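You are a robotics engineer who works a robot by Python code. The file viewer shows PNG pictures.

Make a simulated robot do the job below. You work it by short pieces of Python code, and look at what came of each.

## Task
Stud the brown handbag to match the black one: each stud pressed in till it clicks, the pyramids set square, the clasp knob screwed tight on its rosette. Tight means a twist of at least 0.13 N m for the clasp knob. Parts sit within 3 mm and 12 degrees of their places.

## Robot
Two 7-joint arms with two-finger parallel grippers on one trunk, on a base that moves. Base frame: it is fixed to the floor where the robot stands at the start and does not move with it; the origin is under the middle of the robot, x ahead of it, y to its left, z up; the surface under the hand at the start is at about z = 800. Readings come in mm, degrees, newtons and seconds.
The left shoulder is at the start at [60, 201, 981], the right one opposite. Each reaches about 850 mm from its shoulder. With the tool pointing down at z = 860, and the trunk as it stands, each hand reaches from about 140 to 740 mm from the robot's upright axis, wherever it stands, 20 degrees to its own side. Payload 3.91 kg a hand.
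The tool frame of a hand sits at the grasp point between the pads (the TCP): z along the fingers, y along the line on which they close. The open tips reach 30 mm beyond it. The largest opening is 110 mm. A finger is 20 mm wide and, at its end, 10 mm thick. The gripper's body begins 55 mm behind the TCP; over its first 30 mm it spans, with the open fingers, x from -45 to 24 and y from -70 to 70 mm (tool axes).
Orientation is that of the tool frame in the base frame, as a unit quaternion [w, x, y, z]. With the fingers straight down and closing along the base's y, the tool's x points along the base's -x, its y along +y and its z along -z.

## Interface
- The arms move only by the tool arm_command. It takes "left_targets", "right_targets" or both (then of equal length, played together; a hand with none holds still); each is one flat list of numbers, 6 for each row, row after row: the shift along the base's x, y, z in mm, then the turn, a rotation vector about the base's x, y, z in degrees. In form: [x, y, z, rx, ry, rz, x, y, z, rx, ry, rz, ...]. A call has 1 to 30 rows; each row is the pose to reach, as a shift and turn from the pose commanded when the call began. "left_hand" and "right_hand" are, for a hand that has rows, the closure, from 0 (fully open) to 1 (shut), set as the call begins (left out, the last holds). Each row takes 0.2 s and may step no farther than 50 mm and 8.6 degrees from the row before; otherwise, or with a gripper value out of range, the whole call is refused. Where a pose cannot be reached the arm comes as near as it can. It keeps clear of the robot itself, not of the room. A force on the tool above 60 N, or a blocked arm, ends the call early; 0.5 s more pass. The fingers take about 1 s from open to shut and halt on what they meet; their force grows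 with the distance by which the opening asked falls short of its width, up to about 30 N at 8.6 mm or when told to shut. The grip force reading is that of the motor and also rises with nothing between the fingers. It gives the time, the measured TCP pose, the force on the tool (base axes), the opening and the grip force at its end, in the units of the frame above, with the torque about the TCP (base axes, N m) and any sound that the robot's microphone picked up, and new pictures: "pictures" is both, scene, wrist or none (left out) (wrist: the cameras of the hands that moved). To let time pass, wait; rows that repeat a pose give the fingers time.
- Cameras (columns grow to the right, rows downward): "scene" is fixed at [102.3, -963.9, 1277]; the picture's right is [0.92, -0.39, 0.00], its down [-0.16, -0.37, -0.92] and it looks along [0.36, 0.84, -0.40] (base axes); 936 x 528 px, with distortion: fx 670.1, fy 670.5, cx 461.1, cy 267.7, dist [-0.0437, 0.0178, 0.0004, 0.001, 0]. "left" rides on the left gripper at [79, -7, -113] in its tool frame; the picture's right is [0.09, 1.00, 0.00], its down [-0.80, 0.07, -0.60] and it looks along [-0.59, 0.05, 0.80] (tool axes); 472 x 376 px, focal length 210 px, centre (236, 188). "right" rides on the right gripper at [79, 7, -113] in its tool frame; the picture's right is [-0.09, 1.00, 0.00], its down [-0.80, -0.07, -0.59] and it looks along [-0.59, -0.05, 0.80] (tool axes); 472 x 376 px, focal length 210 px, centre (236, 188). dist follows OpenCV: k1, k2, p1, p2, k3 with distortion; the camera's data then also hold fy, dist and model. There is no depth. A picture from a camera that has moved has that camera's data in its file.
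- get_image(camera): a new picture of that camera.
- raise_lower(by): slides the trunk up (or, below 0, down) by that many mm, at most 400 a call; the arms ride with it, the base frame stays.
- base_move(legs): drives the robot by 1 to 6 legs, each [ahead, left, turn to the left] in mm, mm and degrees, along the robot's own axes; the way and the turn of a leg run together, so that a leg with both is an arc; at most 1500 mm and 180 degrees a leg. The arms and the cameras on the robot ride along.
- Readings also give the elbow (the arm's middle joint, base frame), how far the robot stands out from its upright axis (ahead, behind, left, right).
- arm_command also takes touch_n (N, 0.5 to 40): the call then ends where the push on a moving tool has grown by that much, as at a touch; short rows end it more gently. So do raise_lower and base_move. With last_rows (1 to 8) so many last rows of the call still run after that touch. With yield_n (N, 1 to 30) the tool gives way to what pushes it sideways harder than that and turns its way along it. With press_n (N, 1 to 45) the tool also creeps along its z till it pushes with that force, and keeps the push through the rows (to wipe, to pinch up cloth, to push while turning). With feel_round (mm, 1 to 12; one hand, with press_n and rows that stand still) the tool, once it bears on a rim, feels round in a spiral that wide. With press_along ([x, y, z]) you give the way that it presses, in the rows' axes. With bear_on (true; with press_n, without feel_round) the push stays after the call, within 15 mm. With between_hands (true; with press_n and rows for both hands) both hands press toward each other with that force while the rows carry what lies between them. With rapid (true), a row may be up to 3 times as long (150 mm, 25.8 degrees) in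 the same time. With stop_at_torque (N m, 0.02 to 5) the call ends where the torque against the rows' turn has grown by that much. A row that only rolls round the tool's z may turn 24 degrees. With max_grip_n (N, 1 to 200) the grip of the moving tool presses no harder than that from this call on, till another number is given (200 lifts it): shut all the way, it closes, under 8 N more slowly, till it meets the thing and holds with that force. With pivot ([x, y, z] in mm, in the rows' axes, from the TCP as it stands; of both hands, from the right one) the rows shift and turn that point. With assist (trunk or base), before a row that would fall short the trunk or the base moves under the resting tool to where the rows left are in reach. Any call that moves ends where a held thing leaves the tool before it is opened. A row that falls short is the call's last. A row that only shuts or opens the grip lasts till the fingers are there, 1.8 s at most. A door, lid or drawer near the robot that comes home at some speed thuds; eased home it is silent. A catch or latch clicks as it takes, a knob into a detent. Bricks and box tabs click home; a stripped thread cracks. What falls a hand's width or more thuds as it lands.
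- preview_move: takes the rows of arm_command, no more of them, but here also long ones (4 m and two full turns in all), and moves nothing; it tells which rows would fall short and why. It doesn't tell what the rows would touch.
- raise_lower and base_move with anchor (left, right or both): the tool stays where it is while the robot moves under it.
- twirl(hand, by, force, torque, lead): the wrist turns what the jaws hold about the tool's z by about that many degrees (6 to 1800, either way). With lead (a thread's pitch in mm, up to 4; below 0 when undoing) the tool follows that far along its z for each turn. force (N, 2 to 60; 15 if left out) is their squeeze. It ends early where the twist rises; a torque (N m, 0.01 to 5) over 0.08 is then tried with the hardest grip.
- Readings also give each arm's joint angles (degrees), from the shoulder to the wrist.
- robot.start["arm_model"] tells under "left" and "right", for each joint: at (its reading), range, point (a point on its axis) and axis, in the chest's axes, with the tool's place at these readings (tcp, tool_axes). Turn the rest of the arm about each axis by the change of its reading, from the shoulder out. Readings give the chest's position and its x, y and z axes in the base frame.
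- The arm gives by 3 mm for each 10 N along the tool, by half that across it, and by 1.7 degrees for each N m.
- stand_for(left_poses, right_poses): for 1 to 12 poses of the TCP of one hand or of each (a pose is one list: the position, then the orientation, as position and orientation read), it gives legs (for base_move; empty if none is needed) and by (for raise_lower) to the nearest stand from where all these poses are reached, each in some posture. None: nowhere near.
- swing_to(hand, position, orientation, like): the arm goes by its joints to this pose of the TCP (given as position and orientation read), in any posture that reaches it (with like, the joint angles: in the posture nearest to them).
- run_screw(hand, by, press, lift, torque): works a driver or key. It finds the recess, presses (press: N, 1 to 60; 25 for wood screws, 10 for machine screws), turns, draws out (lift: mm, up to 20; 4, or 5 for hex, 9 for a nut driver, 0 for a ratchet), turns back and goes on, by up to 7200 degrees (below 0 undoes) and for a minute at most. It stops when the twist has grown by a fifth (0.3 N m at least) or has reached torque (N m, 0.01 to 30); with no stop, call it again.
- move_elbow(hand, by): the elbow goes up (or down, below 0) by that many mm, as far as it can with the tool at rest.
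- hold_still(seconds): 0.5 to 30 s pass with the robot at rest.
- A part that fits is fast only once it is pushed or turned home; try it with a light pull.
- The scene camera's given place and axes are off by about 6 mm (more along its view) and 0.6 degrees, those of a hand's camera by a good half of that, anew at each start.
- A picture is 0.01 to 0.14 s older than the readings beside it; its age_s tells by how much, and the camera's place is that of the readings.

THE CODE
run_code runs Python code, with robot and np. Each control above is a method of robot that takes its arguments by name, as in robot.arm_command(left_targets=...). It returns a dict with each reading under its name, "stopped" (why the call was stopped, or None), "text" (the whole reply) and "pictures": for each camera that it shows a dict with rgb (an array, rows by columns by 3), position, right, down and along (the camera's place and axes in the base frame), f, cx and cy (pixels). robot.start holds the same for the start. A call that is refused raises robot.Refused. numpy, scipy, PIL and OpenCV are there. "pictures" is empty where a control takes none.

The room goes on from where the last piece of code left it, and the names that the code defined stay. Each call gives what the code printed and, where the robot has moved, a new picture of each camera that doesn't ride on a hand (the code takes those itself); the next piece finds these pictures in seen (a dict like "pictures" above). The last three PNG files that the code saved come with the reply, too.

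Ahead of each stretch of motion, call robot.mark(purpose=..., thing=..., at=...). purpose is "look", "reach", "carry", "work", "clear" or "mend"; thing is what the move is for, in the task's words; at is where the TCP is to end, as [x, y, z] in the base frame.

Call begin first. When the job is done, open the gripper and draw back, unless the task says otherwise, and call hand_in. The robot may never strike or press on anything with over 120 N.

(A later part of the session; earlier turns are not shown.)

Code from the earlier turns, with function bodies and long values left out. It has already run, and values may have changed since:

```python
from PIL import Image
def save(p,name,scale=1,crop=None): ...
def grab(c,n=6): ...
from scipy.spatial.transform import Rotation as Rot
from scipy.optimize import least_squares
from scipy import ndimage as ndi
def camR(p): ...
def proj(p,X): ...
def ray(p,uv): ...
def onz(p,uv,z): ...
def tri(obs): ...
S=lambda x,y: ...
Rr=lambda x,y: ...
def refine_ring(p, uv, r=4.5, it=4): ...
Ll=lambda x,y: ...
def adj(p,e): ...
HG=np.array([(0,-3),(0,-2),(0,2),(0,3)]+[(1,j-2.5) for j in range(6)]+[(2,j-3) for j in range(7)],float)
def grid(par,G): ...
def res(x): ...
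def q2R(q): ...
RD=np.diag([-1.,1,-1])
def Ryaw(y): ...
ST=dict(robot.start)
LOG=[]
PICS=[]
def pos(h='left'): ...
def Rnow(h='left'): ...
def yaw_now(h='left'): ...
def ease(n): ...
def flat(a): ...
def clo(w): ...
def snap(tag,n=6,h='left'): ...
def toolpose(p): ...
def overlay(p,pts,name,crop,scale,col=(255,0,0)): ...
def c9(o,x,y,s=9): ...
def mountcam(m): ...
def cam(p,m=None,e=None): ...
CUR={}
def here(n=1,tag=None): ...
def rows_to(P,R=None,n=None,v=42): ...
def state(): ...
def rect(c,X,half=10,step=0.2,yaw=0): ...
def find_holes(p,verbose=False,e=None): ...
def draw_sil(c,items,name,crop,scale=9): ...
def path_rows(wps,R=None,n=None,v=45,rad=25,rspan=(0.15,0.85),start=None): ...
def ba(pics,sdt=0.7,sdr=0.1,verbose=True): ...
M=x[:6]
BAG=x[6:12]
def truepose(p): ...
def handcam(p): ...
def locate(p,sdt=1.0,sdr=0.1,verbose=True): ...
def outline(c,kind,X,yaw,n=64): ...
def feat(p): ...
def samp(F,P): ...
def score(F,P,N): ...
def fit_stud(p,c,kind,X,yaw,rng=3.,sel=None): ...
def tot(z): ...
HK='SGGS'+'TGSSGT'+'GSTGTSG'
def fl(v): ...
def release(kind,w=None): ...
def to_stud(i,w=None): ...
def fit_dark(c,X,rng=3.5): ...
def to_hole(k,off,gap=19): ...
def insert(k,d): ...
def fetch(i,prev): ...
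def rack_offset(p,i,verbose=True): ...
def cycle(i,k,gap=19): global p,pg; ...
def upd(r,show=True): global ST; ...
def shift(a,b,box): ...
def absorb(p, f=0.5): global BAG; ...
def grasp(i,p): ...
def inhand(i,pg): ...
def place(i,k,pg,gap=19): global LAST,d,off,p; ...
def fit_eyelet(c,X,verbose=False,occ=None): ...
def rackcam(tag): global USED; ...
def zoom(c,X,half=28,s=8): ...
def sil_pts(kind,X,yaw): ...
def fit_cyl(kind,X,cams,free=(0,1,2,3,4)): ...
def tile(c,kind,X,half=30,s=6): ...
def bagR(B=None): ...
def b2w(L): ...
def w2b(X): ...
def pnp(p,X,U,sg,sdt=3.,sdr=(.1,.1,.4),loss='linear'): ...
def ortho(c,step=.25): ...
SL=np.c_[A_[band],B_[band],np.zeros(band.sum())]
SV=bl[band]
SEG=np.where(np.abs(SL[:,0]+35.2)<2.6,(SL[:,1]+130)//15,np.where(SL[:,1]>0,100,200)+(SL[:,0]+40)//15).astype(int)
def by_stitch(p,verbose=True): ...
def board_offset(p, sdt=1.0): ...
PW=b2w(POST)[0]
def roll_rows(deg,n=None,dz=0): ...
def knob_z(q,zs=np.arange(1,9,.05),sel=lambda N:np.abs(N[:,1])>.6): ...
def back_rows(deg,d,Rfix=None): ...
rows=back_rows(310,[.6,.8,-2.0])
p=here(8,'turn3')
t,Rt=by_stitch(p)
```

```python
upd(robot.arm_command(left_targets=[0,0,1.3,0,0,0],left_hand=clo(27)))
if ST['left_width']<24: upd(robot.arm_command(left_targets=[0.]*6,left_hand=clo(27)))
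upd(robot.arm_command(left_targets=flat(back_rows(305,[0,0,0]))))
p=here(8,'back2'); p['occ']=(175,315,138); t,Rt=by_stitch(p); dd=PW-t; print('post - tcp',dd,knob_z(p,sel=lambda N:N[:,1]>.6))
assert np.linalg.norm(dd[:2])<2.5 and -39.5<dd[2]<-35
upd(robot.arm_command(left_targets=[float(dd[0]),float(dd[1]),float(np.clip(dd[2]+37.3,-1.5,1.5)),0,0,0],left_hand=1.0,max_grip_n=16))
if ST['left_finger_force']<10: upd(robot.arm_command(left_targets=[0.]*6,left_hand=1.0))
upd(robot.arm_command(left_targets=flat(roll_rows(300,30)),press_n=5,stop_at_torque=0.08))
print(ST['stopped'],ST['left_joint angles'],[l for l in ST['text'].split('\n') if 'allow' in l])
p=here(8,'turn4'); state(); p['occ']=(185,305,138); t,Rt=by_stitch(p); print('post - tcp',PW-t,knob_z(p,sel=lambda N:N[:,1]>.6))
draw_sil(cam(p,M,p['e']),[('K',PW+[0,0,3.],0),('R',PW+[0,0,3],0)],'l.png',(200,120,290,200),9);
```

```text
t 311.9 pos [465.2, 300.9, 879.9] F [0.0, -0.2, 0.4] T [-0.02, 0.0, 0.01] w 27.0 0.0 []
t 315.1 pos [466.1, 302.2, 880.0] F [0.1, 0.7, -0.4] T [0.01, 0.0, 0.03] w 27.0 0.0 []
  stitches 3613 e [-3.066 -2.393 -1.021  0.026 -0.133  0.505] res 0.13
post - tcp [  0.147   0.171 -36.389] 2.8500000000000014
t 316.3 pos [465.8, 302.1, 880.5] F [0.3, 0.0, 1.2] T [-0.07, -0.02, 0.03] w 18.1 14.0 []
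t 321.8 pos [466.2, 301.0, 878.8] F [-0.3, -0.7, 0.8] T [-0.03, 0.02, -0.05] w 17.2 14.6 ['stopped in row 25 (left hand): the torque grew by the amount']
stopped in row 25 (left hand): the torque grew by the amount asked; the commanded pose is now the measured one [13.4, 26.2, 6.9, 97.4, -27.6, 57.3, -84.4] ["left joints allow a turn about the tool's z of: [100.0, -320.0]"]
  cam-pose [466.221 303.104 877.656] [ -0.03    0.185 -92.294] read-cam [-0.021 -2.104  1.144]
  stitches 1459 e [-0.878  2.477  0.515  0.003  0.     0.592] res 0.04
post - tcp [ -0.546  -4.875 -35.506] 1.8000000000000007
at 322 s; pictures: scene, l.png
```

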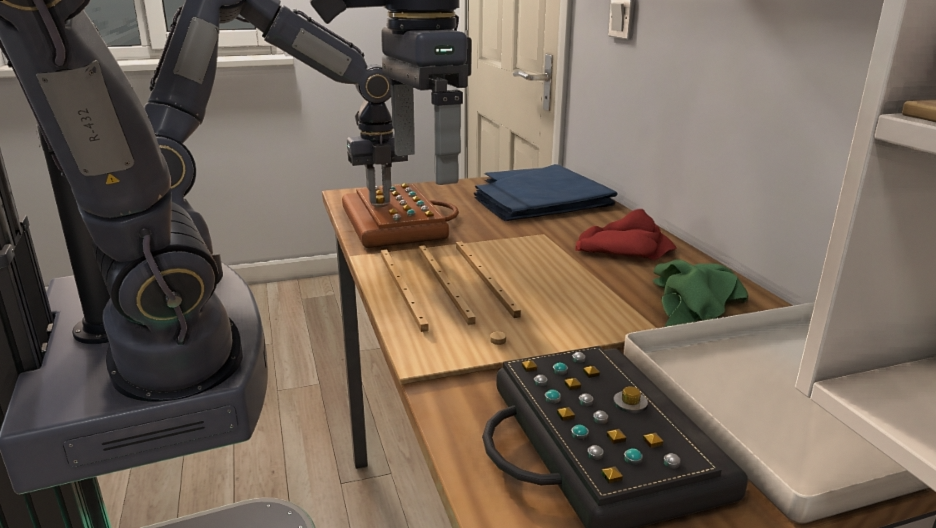

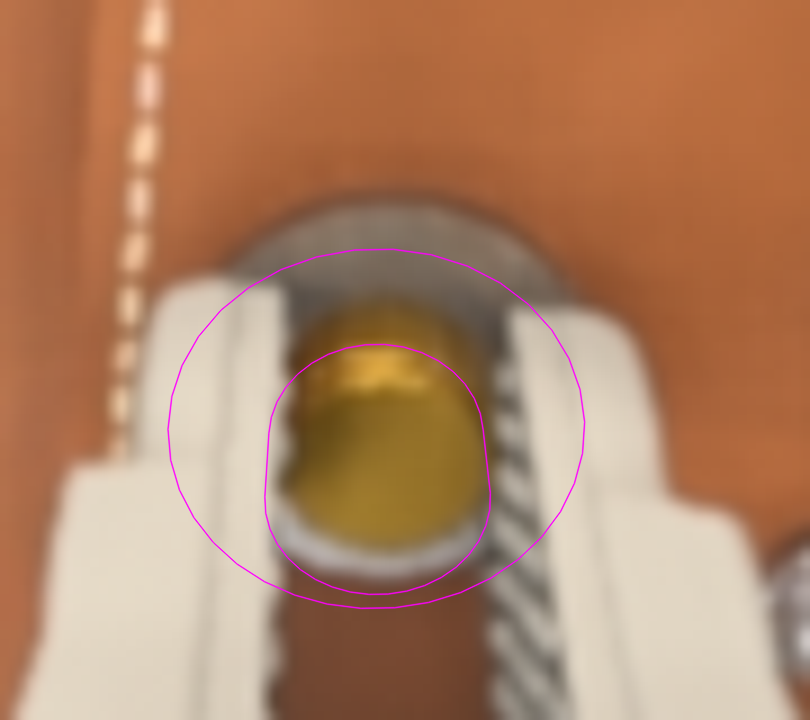

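```python
s0=grab('scene',6); y0=np.degrees(Rot.from_matrix(CUR['R']@RD.T).as_rotvec())[2]; p0=p
rows=[[0.]*6]*3+roll_rows(40,27)
r=upd(robot.arm_command(left_targets=flat(rows),left_hand=1.0,max_grip_n=200,press_n=10,stop_at_torque=0.18))
print(ST['stopped'],ST['left_joint angles'])
p=here(8,'tight1'); state(); print('turned',np.degrees(Rot.from_matrix(CUR['R']@RD.T).as_rotvec())[2]-y0)
s1=grab('scene',6); print(shift(s0,s1,(337,190,365,250)),shift(s0,s1,(420,200,462,245)))
Image.fromarray(np.hstack([p0['rgb'][:240],p['rgb'][:240]])).resize((1416,360)).save('l.png')
```

```text
t 327.0 pos [466.2, 301.1, 878.5] F [-1.0, -1.3, 1.9] T [-0.02, -0.07, 0.02] w 16.8 29.7 ['stopped in row 13 (left hand): the torque grew by the amount']
stopped in row 13 (left hand): the torque grew by the amount asked; the commanded pose is now the measured one [15.3, 26.3, 9.3, 97.4, -28.9, 57.5, -96.1]
  cam-pose [466.867 303.566 877.167] [   0.047    0.116 -104.977] read-cam [-0.667 -2.466  1.333]
turned -12.682653012068158
(array([ 0.021, -0.028], dtype=float32), 0.9988507861874989) (array([ 0.028, -0.019], dtype=float32), 0.9990654065144474)
at 327 s; pictures: scene, l.png
```

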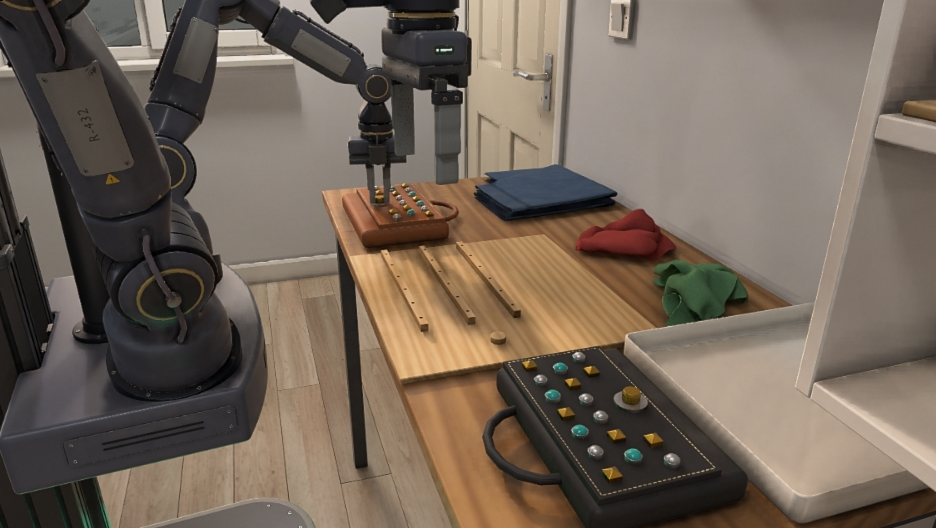

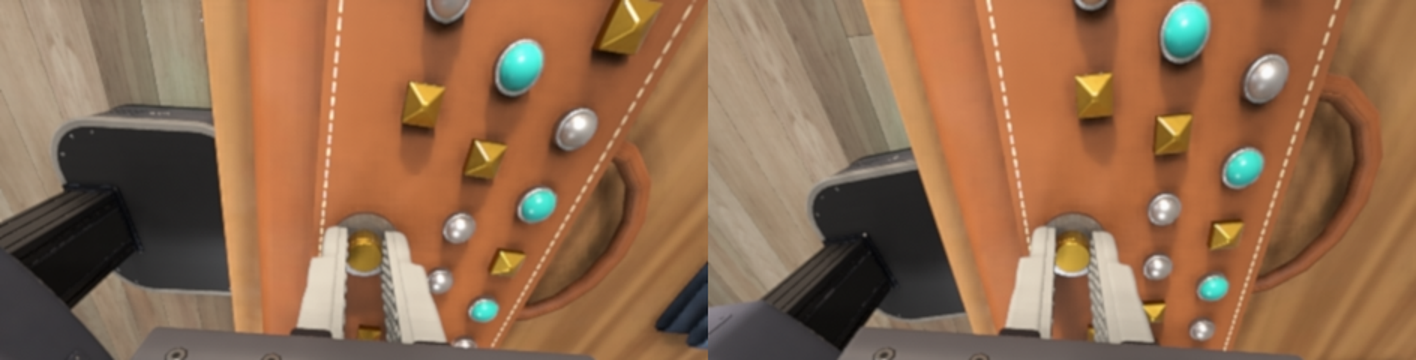

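```python
def by_stitch2(p,e0):
    g=ndi.spline_filter(p['rgb'][:,:,2].astype(float)); X=b2w(SL)
    uv=proj(cam(p,M,np.r_[e0,0,0,0]),X); ok=(uv[:,0]>8)&(uv[:,0]<464)&(uv[:,1]>8)&(uv[:,1]<210)&~((uv[:,0]>185)&(uv[:,0]<305)&(uv[:,1]>140))
    X,V,Sg=X[ok],SV[ok],SEG[ok]; _,Sg=np.unique(Sg,return_inverse=True); cnt=np.bincount(Sg)
    def nrm(a):
        a=a-(np.bincount(Sg,a)/cnt)[Sg]; return a/np.sqrt(np.bincount(Sg,a*a)/cnt+25)[Sg]
    Vn=nrm(V)
    def r(e):
        uv=proj(cam(p,M,e),X); return nrm(ndi.map_coordinates(g,[uv[:,1],uv[:,0]],prefilter=False,mode='nearest'))-Vn
    ss=[least_squares(lambda e:np.r_[r(e)/1.2,(e[:3]-e0)/3,e[3:]/np.array([.08,.08,.6])],np.r_[e0+[0,0,z],1e-3,1e-3,y]) for z in (-1,0,1) for y in (.01,.6)]
    s=min(ss,key=lambda s:s.cost); p['e']=s.x; print('  e',s.x,len(X),'res %.2f'%np.mean(r(s.x)**2)); return truepose(p)
for q in (p0,p):
    t0=toolpose(q)[0]; t,Rt=by_stitch2(q,np.r_[(PW-t0)[:2],0]); print(PW-t)
    hc=handcam(q); print(' rosette near edge z', end=' ')
    sc_=[]; zs=np.arange(-36,-28,.05)
    for z in zs:
        P,N=outline(hc,'R',[0,0,z],0,128); k=N[:,1]<-.7; sc_.append(score(feat(q),P[k],N[k]))
    print(zs[np.argmax(sc_)])
Image.fromarray(np.hstack([draw_sil(cam(q,M,q['e']),[('K',PW+[0,0,3.],0),('R',PW+[0,0,3],0)],None,(210,130,280,200),9) for q in (p0,p)])).save('l.png')
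save(s1,'s.png',20,(360,180,400,215))
```

```text
e [-1.248 -2.393  0.5    0.001 -0.     0.59 ] 1490 res 0.03
[ -0.177  -0.006 -35.491]
 rosette near edge z -30.950000000000287
  e [-1.923 -2.814  0.647  0.    -0.002  0.615] 1479 res 0.03
[ -0.147  -0.047 -35.149]
 rosette near edge z -30.800000000000296
at 327 s; pictures: l.png, s.png
```

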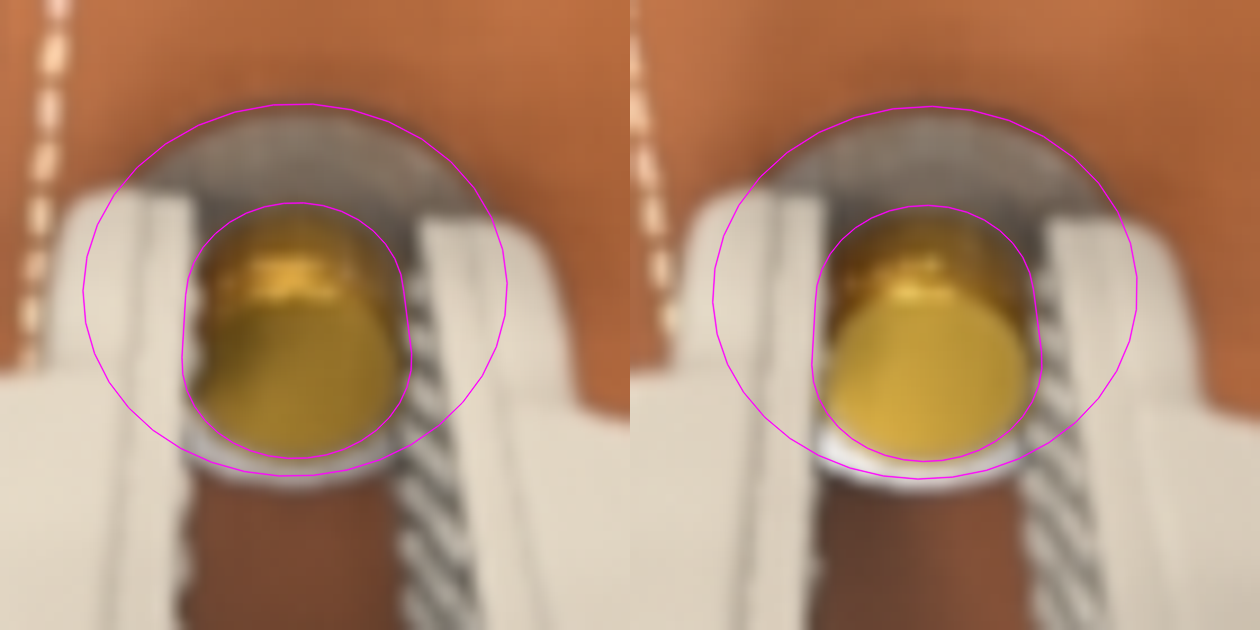

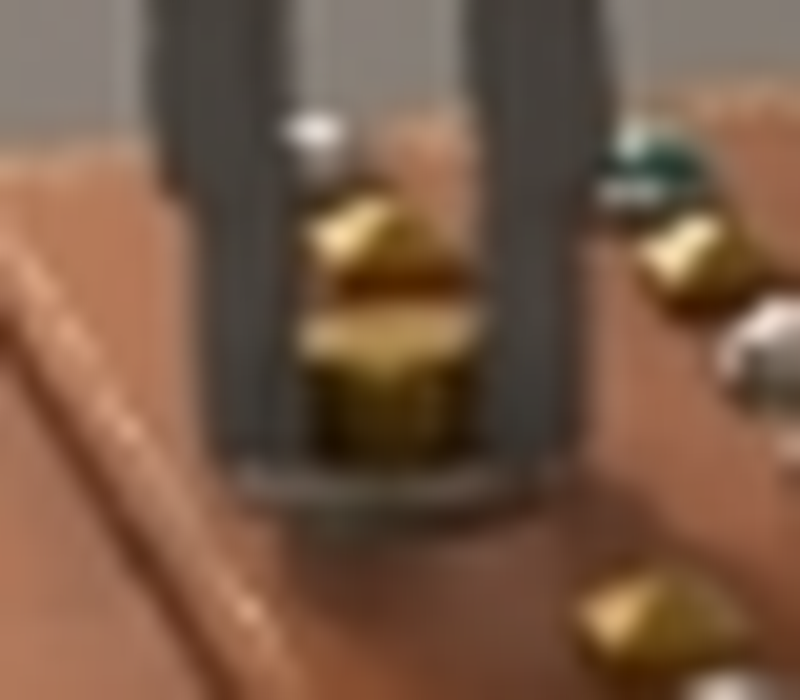

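```python
upd(robot.arm_command(left_targets=[0.]*6,left_hand=clo(23)))
upd(robot.arm_command(left_targets=flat([[0,0,1.2,0,0,0],[0,0,2.2,0,0,0]])))
upd(robot.arm_command(left_targets=[0.]*6,left_hand=1.0))
p=here(6,'regrip'); t0=toolpose(p)[0]; t,Rt=by_stitch2(p,np.r_[(PW-t0)[:2],0]); print(PW-t); y0=np.degrees(Rot.from_matrix(CUR['R']@RD.T).as_rotvec())[2]; j0=ST['left_joint angles']
rows=[[0.]*6]*2+roll_rows(3,5); rows+= [rows[-1]]*3
r=upd(robot.arm_command(left_targets=flat(rows),press_n=7,stop_at_torque=0.23))
p=here(6,'tight2'); t0=toolpose(p)[0]; t,Rt=by_stitch2(p,np.r_[(PW-t0)[:2],0]); print(PW-t,'turned',np.degrees(Rot.from_matrix(CUR['R']@RD.T).as_rotvec())[2]-y0)
```

```text
t 327.8 pos [466.1, 301.8, 877.4] F [0.3, 0.4, 0.9] T [-0.01, -0.01, -0.02] w 23.2 0.2 []
t 328.5 pos [465.4, 303.0, 880.9] F [-0.2, -0.1, 0.4] T [0.0, -0.03, 0.02] w 23.2 0.0 []
t 329.3 pos [465.4, 303.2, 880.4] F [0.2, -0.2, -0.6] T [0.04, 0.09, 0.01] w 16.9 30.0 []
  e [-0.8   -2.674 -0.186 -0.001 -0.002  0.505] 1505 res 0.04
[ -0.289  -0.361 -36.81 ]
t 332.3 pos [465.5, 303.2, 880.4] F [-0.9, -0.4, 7.0] T [0.02, 0.07, 0.07] w 16.9 30.1 []
  e [-2.751 -1.708 -0.67  -0.    -0.002  0.533] 1519 res 0.03
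[ -0.353  -0.464 -36.912] turned -2.6291276091925084
at 332 s; pictures: scene
```

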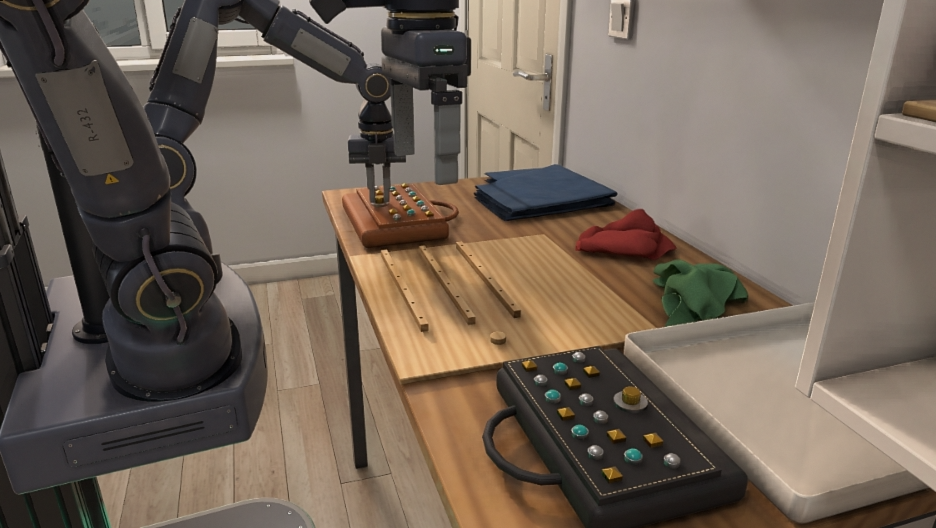

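```python
r=upd(robot.hold_still(seconds=0.6)); base=ST['left_torque'][2]
print(r['text'][:400])
```

```text
t 332.9 pos [465.5, 303.2, 880.4] F [-1.3, -0.4, 6.1] T [-0.07, -0.05, 0.13] w 16.9 30.3 []
time: 332.9
left_position: [465.5, 303.2, 880.4]
left_orientation: [-0.001, 0.807, 0.59, 0.0]
left_wrist_force: [-1.3, -0.4, 6.1]
left_mean force: [-1.58, -0.3, 6.21]
left_torque: [-0.07, -0.05, 0.13]
left_width: 16.9
left_finger_force: 30.3
left_joint angles: [15.7, 26.3, 9.8, 97.2, -29.1, 58.0, -98.7]
left_elbow: [204.0, 343.5, 1252.0]
right_position: [329.4, -340.5, 1122.4]
right_orientation: [
at 333 s; pictures: scene
```

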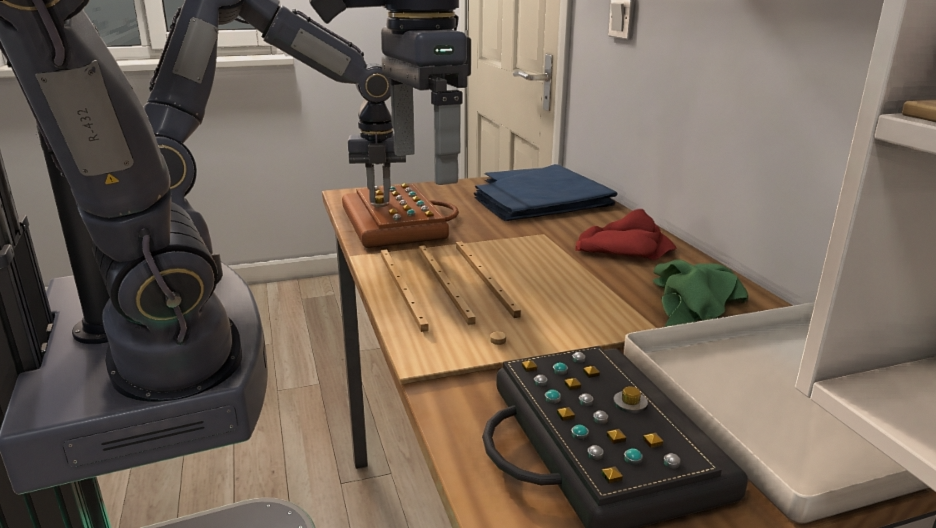

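```python
rows=roll_rows(2.5,4); rows+=[rows[-1]]*2
r=upd(robot.arm_command(left_targets=flat(rows),press_n=7,stop_at_torque=0.15))
T=[ST['left_torque'][2]]
for i in range(2): upd(robot.hold_still(seconds=0.5),show=False); T.append(ST['left_torque'][2])
print(T,np.mean(T))
p=here(6,'tight3'); t0=toolpose(p)[0]; t,Rt=by_stitch2(p,np.r_[(PW-t0)[:2],0]); print(PW-t,'turned',np.degrees(Rot.from_matrix(CUR['R']@RD.T).as_rotvec())[2]-y0)
```

```text
t 335.1 pos [465.5, 301.1, 880.7] F [-1.4, -0.2, 8.8] T [0.01, 0.08, 0.12] w 16.9 30.1 []
[0.12, 0.12, 0.07] 0.10333333333333333
  e [-1.375 -2.679 -0.569 -0.001 -0.003  0.564] 1527 res 0.03
[ -0.319  -0.414 -36.757] turned -5.18499841436612
at 336 s; pictures: scene
```

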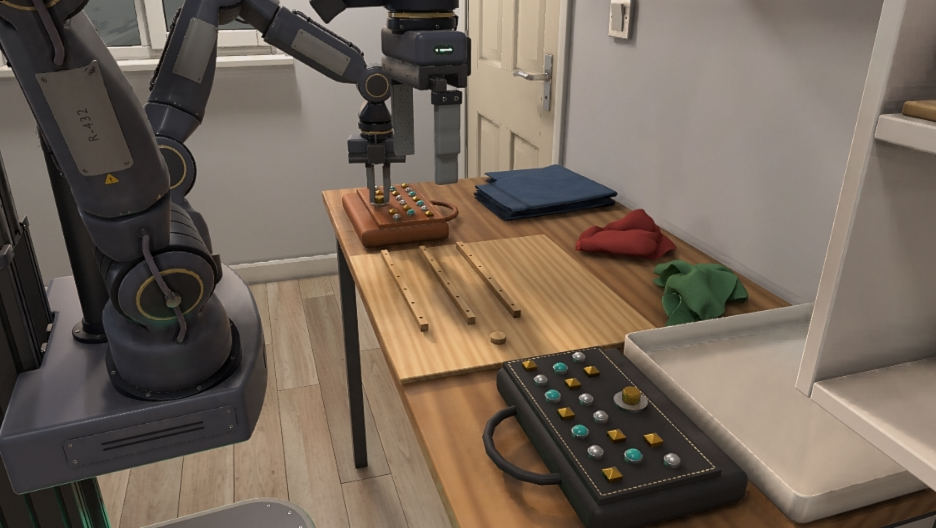

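```python
def tighten(deg,guard,tag):
    rows=roll_rows(deg,int(np.ceil(deg/2))); rows+=[rows[-1]]
    r=upd(robot.arm_command(left_targets=flat(rows),press_n=7,stop_at_torque=guard))
    T=[ST['left_torque'][2]]
    if not r['stopped']:
        for i in range(2): upd(robot.hold_still(seconds=0.5),show=False); T.append(ST['left_torque'][2])
    print(T,np.mean(T),ST['left_joint angles'])
    p=here(6,tag); t0=toolpose(p)[0]; t,Rt=by_stitch2(p,np.r_[(PW-t0)[:2],0]); print(PW-t,'turned',np.degrees(Rot.from_matrix(CUR['R']@RD.T).as_rotvec())[2]-y0)
    return p
p=tighten(20,0.10,'tight4')
```

```text
t 336.9 pos [465.6, 301.2, 880.7] F [-0.4, -0.1, 1.5] T [-0.01, 0.06, -0.05] w 16.7 29.6 ['stopped in row 2 (left hand): the torque grew by the amount ']
[-0.05] -0.05 [16.1, 26.3, 10.3, 97.1, -29.3, 58.1, -101.3]
  e [-1.198 -2.441  0.982  0.    -0.002  0.528] 1511 res 0.03
[ -0.456  -0.466 -36.57 ] turned -5.434541170550958
at 337 s; pictures: scene
```

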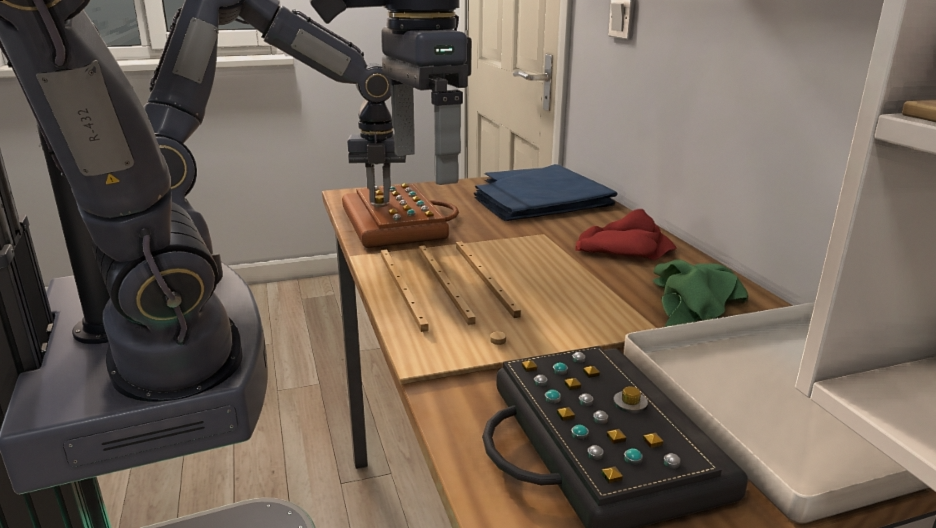

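```python
def tighten(deg,guard,tag,step=.5):
    rows=roll_rows(deg,int(np.ceil(deg/step)))
    r=upd(robot.arm_command(left_targets=flat(rows),press_n=7,stop_at_torque=guard))
    T=[ST['left_torque'][2]]
    if not r['stopped']:
        for i in range(2): upd(robot.hold_still(seconds=0.5),show=False); T.append(ST['left_torque'][2])
    print(T,np.mean(T),ST['left_joint angles'])
    p=here(8,tag); t0=toolpose(p)[0]; t,Rt=by_stitch2(p,np.r_[(PW-t0)[:2],0]); print(PW-t,'turned',np.degrees(Rot.from_matrix(CUR['R']@RD.T).as_rotvec())[2]-y0)
    return p
p=tighten(8,0.28,'tight5')
PT={q['tag']:q for q in PICS}
Image.fromarray(np.hstack([np.array(Image.fromarray(PT[k]['rgb']).crop((222,140,264,186)).resize((420,460),Image.BICUBIC)) for k in ('regrip','tight3','tight5')])).save('l.png')
```

```text
t 342.2 pos [465.6, 301.3, 880.5] F [-0.1, -0.8, 0.2] T [0.04, 0.02, 0.1] w 16.9 29.9 ['stopped in row 14 (left hand): the torque grew by the amount']
[0.1] 0.1 [16.9, 26.3, 11.4, 97.3, -29.8, 58.1, -106.5]
  e [-1.083 -3.741  2.047  0.004 -0.003  0.533] 1534 res 0.04
[ -0.383  -0.626 -36.505] turned -11.026164026949047
at 342 s; pictures: scene, l.png
```

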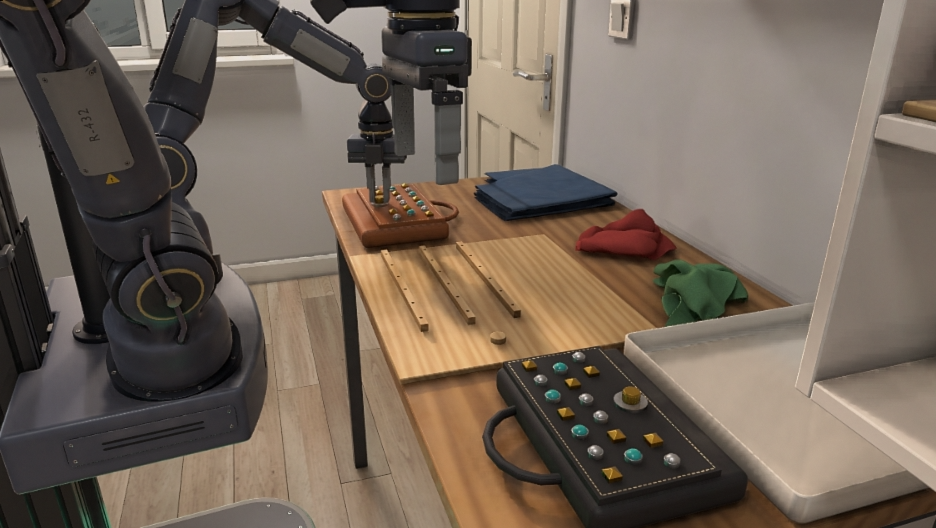

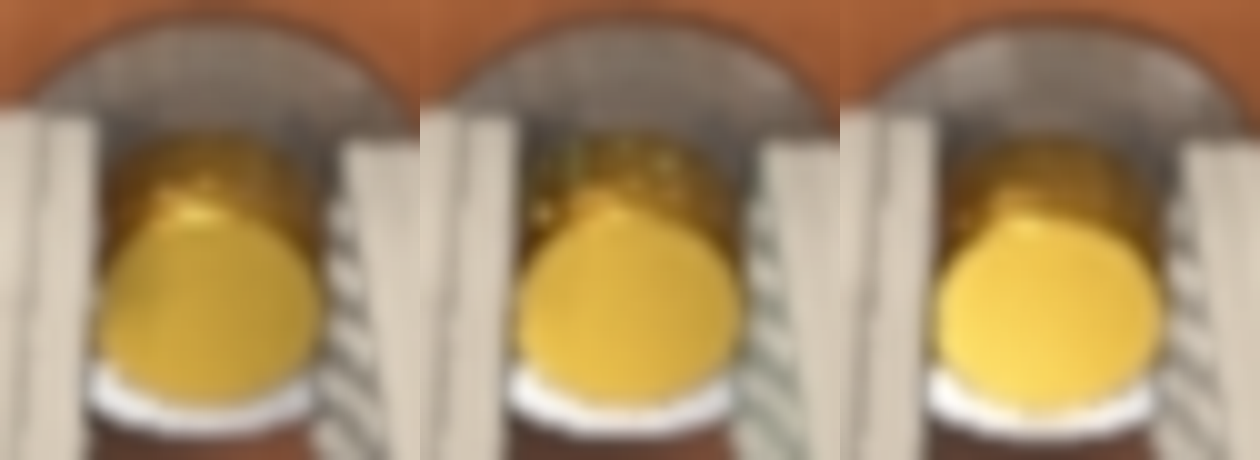

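```python
robot.mark(purpose='clear',thing='clasp knob',at=[455,300,985])
upd(robot.arm_command(left_targets=[0.]*6,left_hand=clo(32)))
here(); t=CUR['t']
rows=path_rows([[t[0],t[1],930],[455,300,985]],Ryaw(BAG[3]),n=22,rad=15,rspan=(0.12,1.0))
print(np.abs(np.diff(np.r_[np.zeros((1,6)),rows],axis=0)).max(0))
if np.linalg.norm(np.diff(rows[:,3:],axis=0),axis=1).max()>8.5: rows=path_rows([[t[0],t[1],930],[455,300,985]],Ryaw(BAG[3]),n=26,rad=15,rspan=(0.12,1.0))
upd(robot.arm_command(left_targets=flat(rows)))
p=here(10,'final'); p['occ']=(175,315,138); t,Rt=by_stitch(p)
c=cam(p,M,p['e']); Hh=grid(BAG,HG)
draw_sil(c,[(HK[k],Hh[k],BAG[3]) for k in range(17)]+[('K',PW+[0,0,3.3],0)],'l.png',(120,80,370,215),6); save(p,'r.png',6,(120,80,370,215))
s2=grab('scene',6); save(s2,'s.png',9,(330,170,470,260))
print([ (l['time'],[x for x in l['text'].split('\n') if 'heard' in x]) for l in LOG if 'heard' in l['text']])
```

```text
t 343.2 pos [465.6, 303.2, 880.6] F [-0.5, -0.3, -1.2] T [-0.01, -0.03, 0.0] w 31.9 0.1 []
[1.484 0.607 7.355 0.001 0.006 8.635]
t 348.6 pos [452.5, 296.7, 984.7] F [0.3, -0.3, 0.5] T [-0.01, -0.02, 0.02] w 31.9 0.1 []
  stitches 7400 e [-1.373 -1.641 -0.455 -0.098  0.022  0.53 ] res 0.26
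[(16.6, ['heard: snap']), (27.8, ['heard: snap']), (37.9, ['heard: snap']), (48.7, ['heard: snap']), (65.9, ['heard: snap']), (81.1, ['heard: snap']), (93.5, ['heard: snap']), (106.9, ['heard: snap']), (118.1, ['heard: snap']), (129.2, ['heard: snap']), (141.7, ['heard: snap']), (154.8, ['heard: snap']), (169.2, ['heard: snap']), (182.9, ['heard: snap']), (196.7, ['heard: snap']), (210.7, ['heard: snap']), (225.2, ['heard: snap'])]
at 349 s; pictures: scene, l.png, r.png, s.png
```

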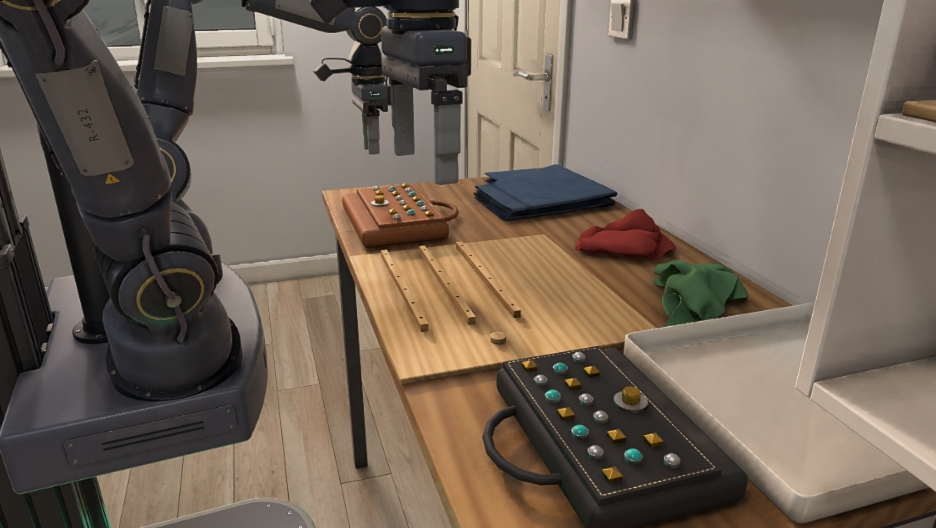

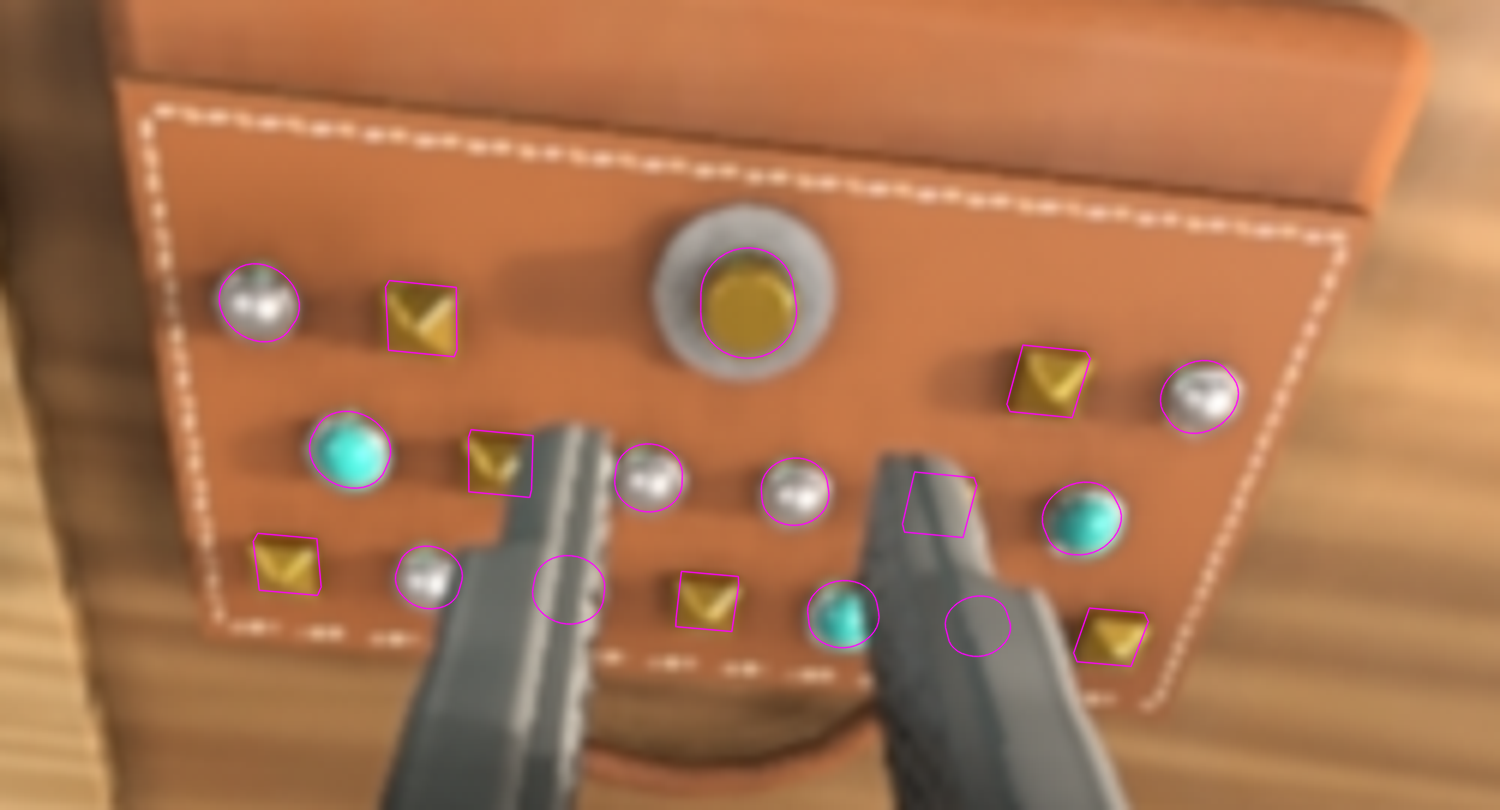

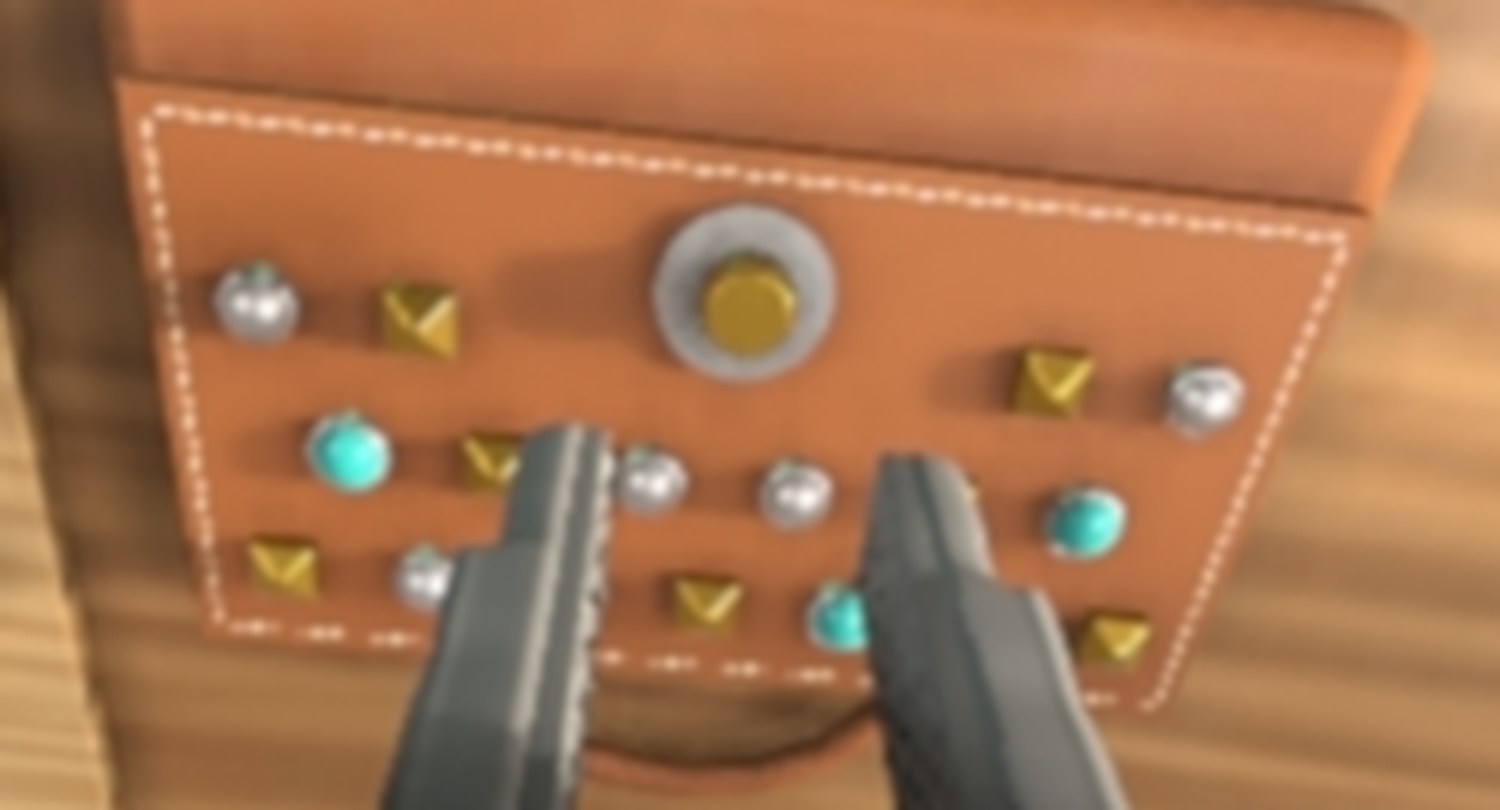

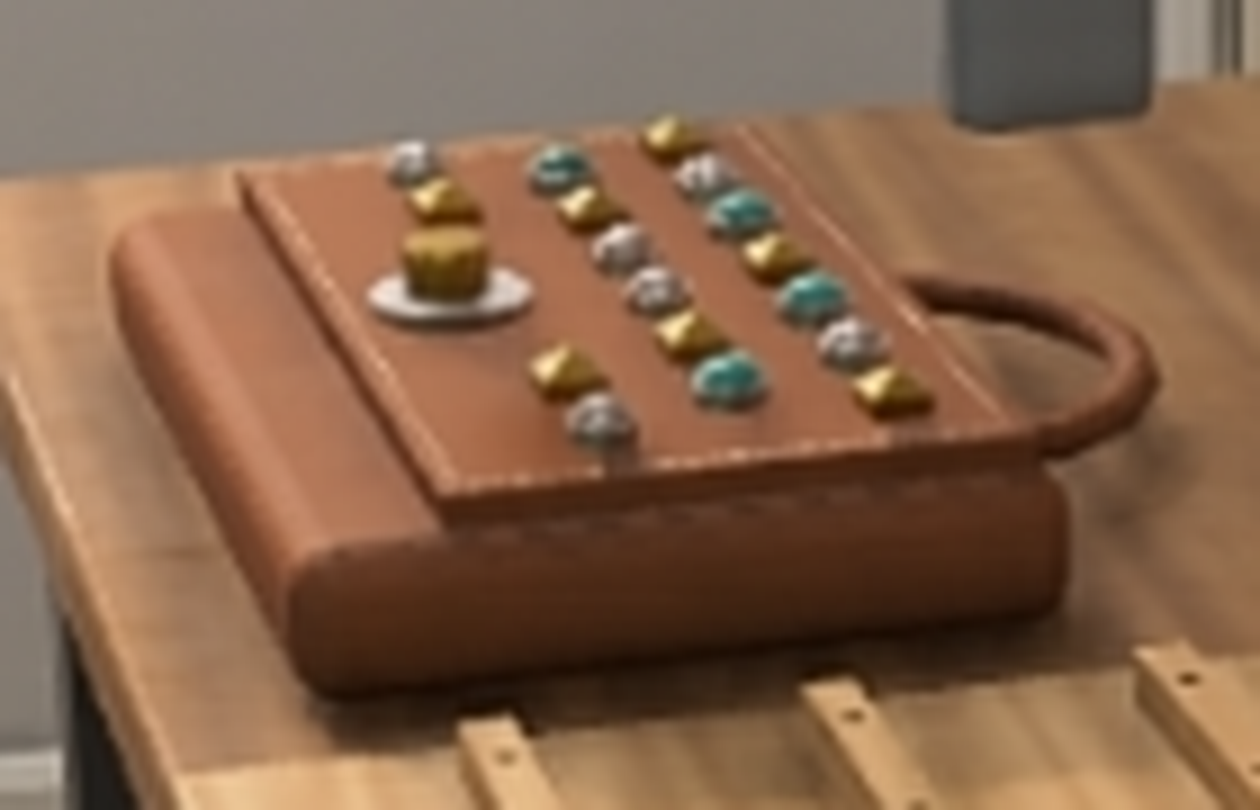

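```python
robot.mark(purpose='clear',thing='brown handbag',at=[400,275,1060])
here()
upd(robot.arm_command(left_targets=flat(rows_to([400,275,1060],None,n=6)),left_hand=0.0))
p=here(8,'end'); save(p,'l.png',6,(150,90,370,210))
```

```text
t 350.2 pos [399.8, 274.3, 1060.0] F [0.2, -0.4, 0.8] T [0.01, -0.02, 0.0] w 109.9 0.2 []
at 350 s; pictures: scene, l.png
```

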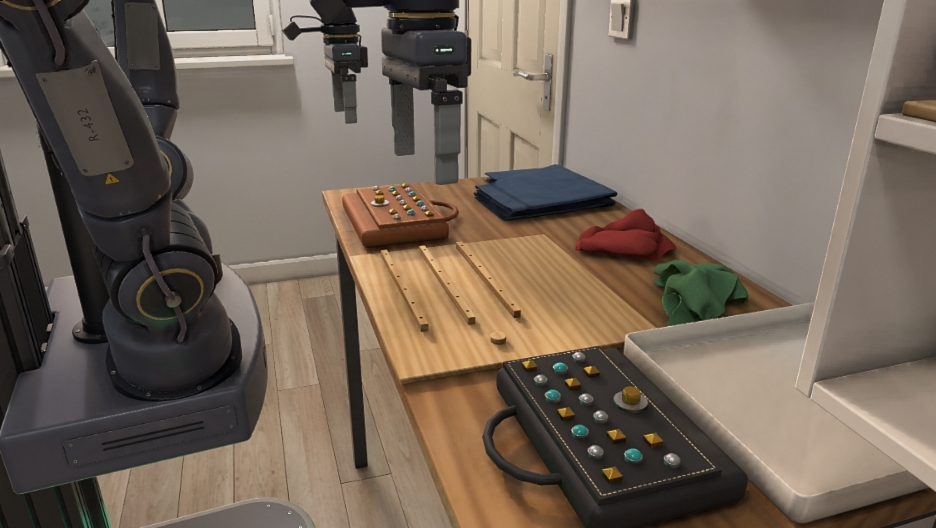

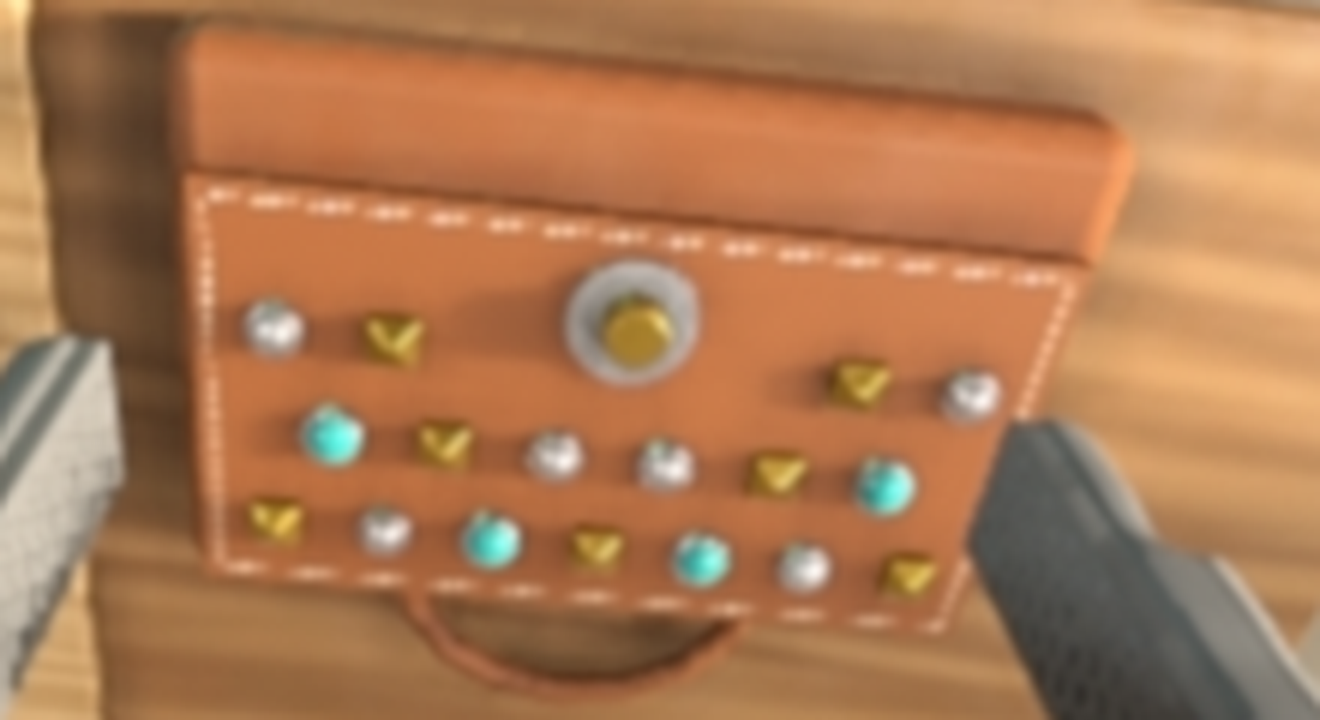

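Request:
hand_in()

```text
Handed in.
```

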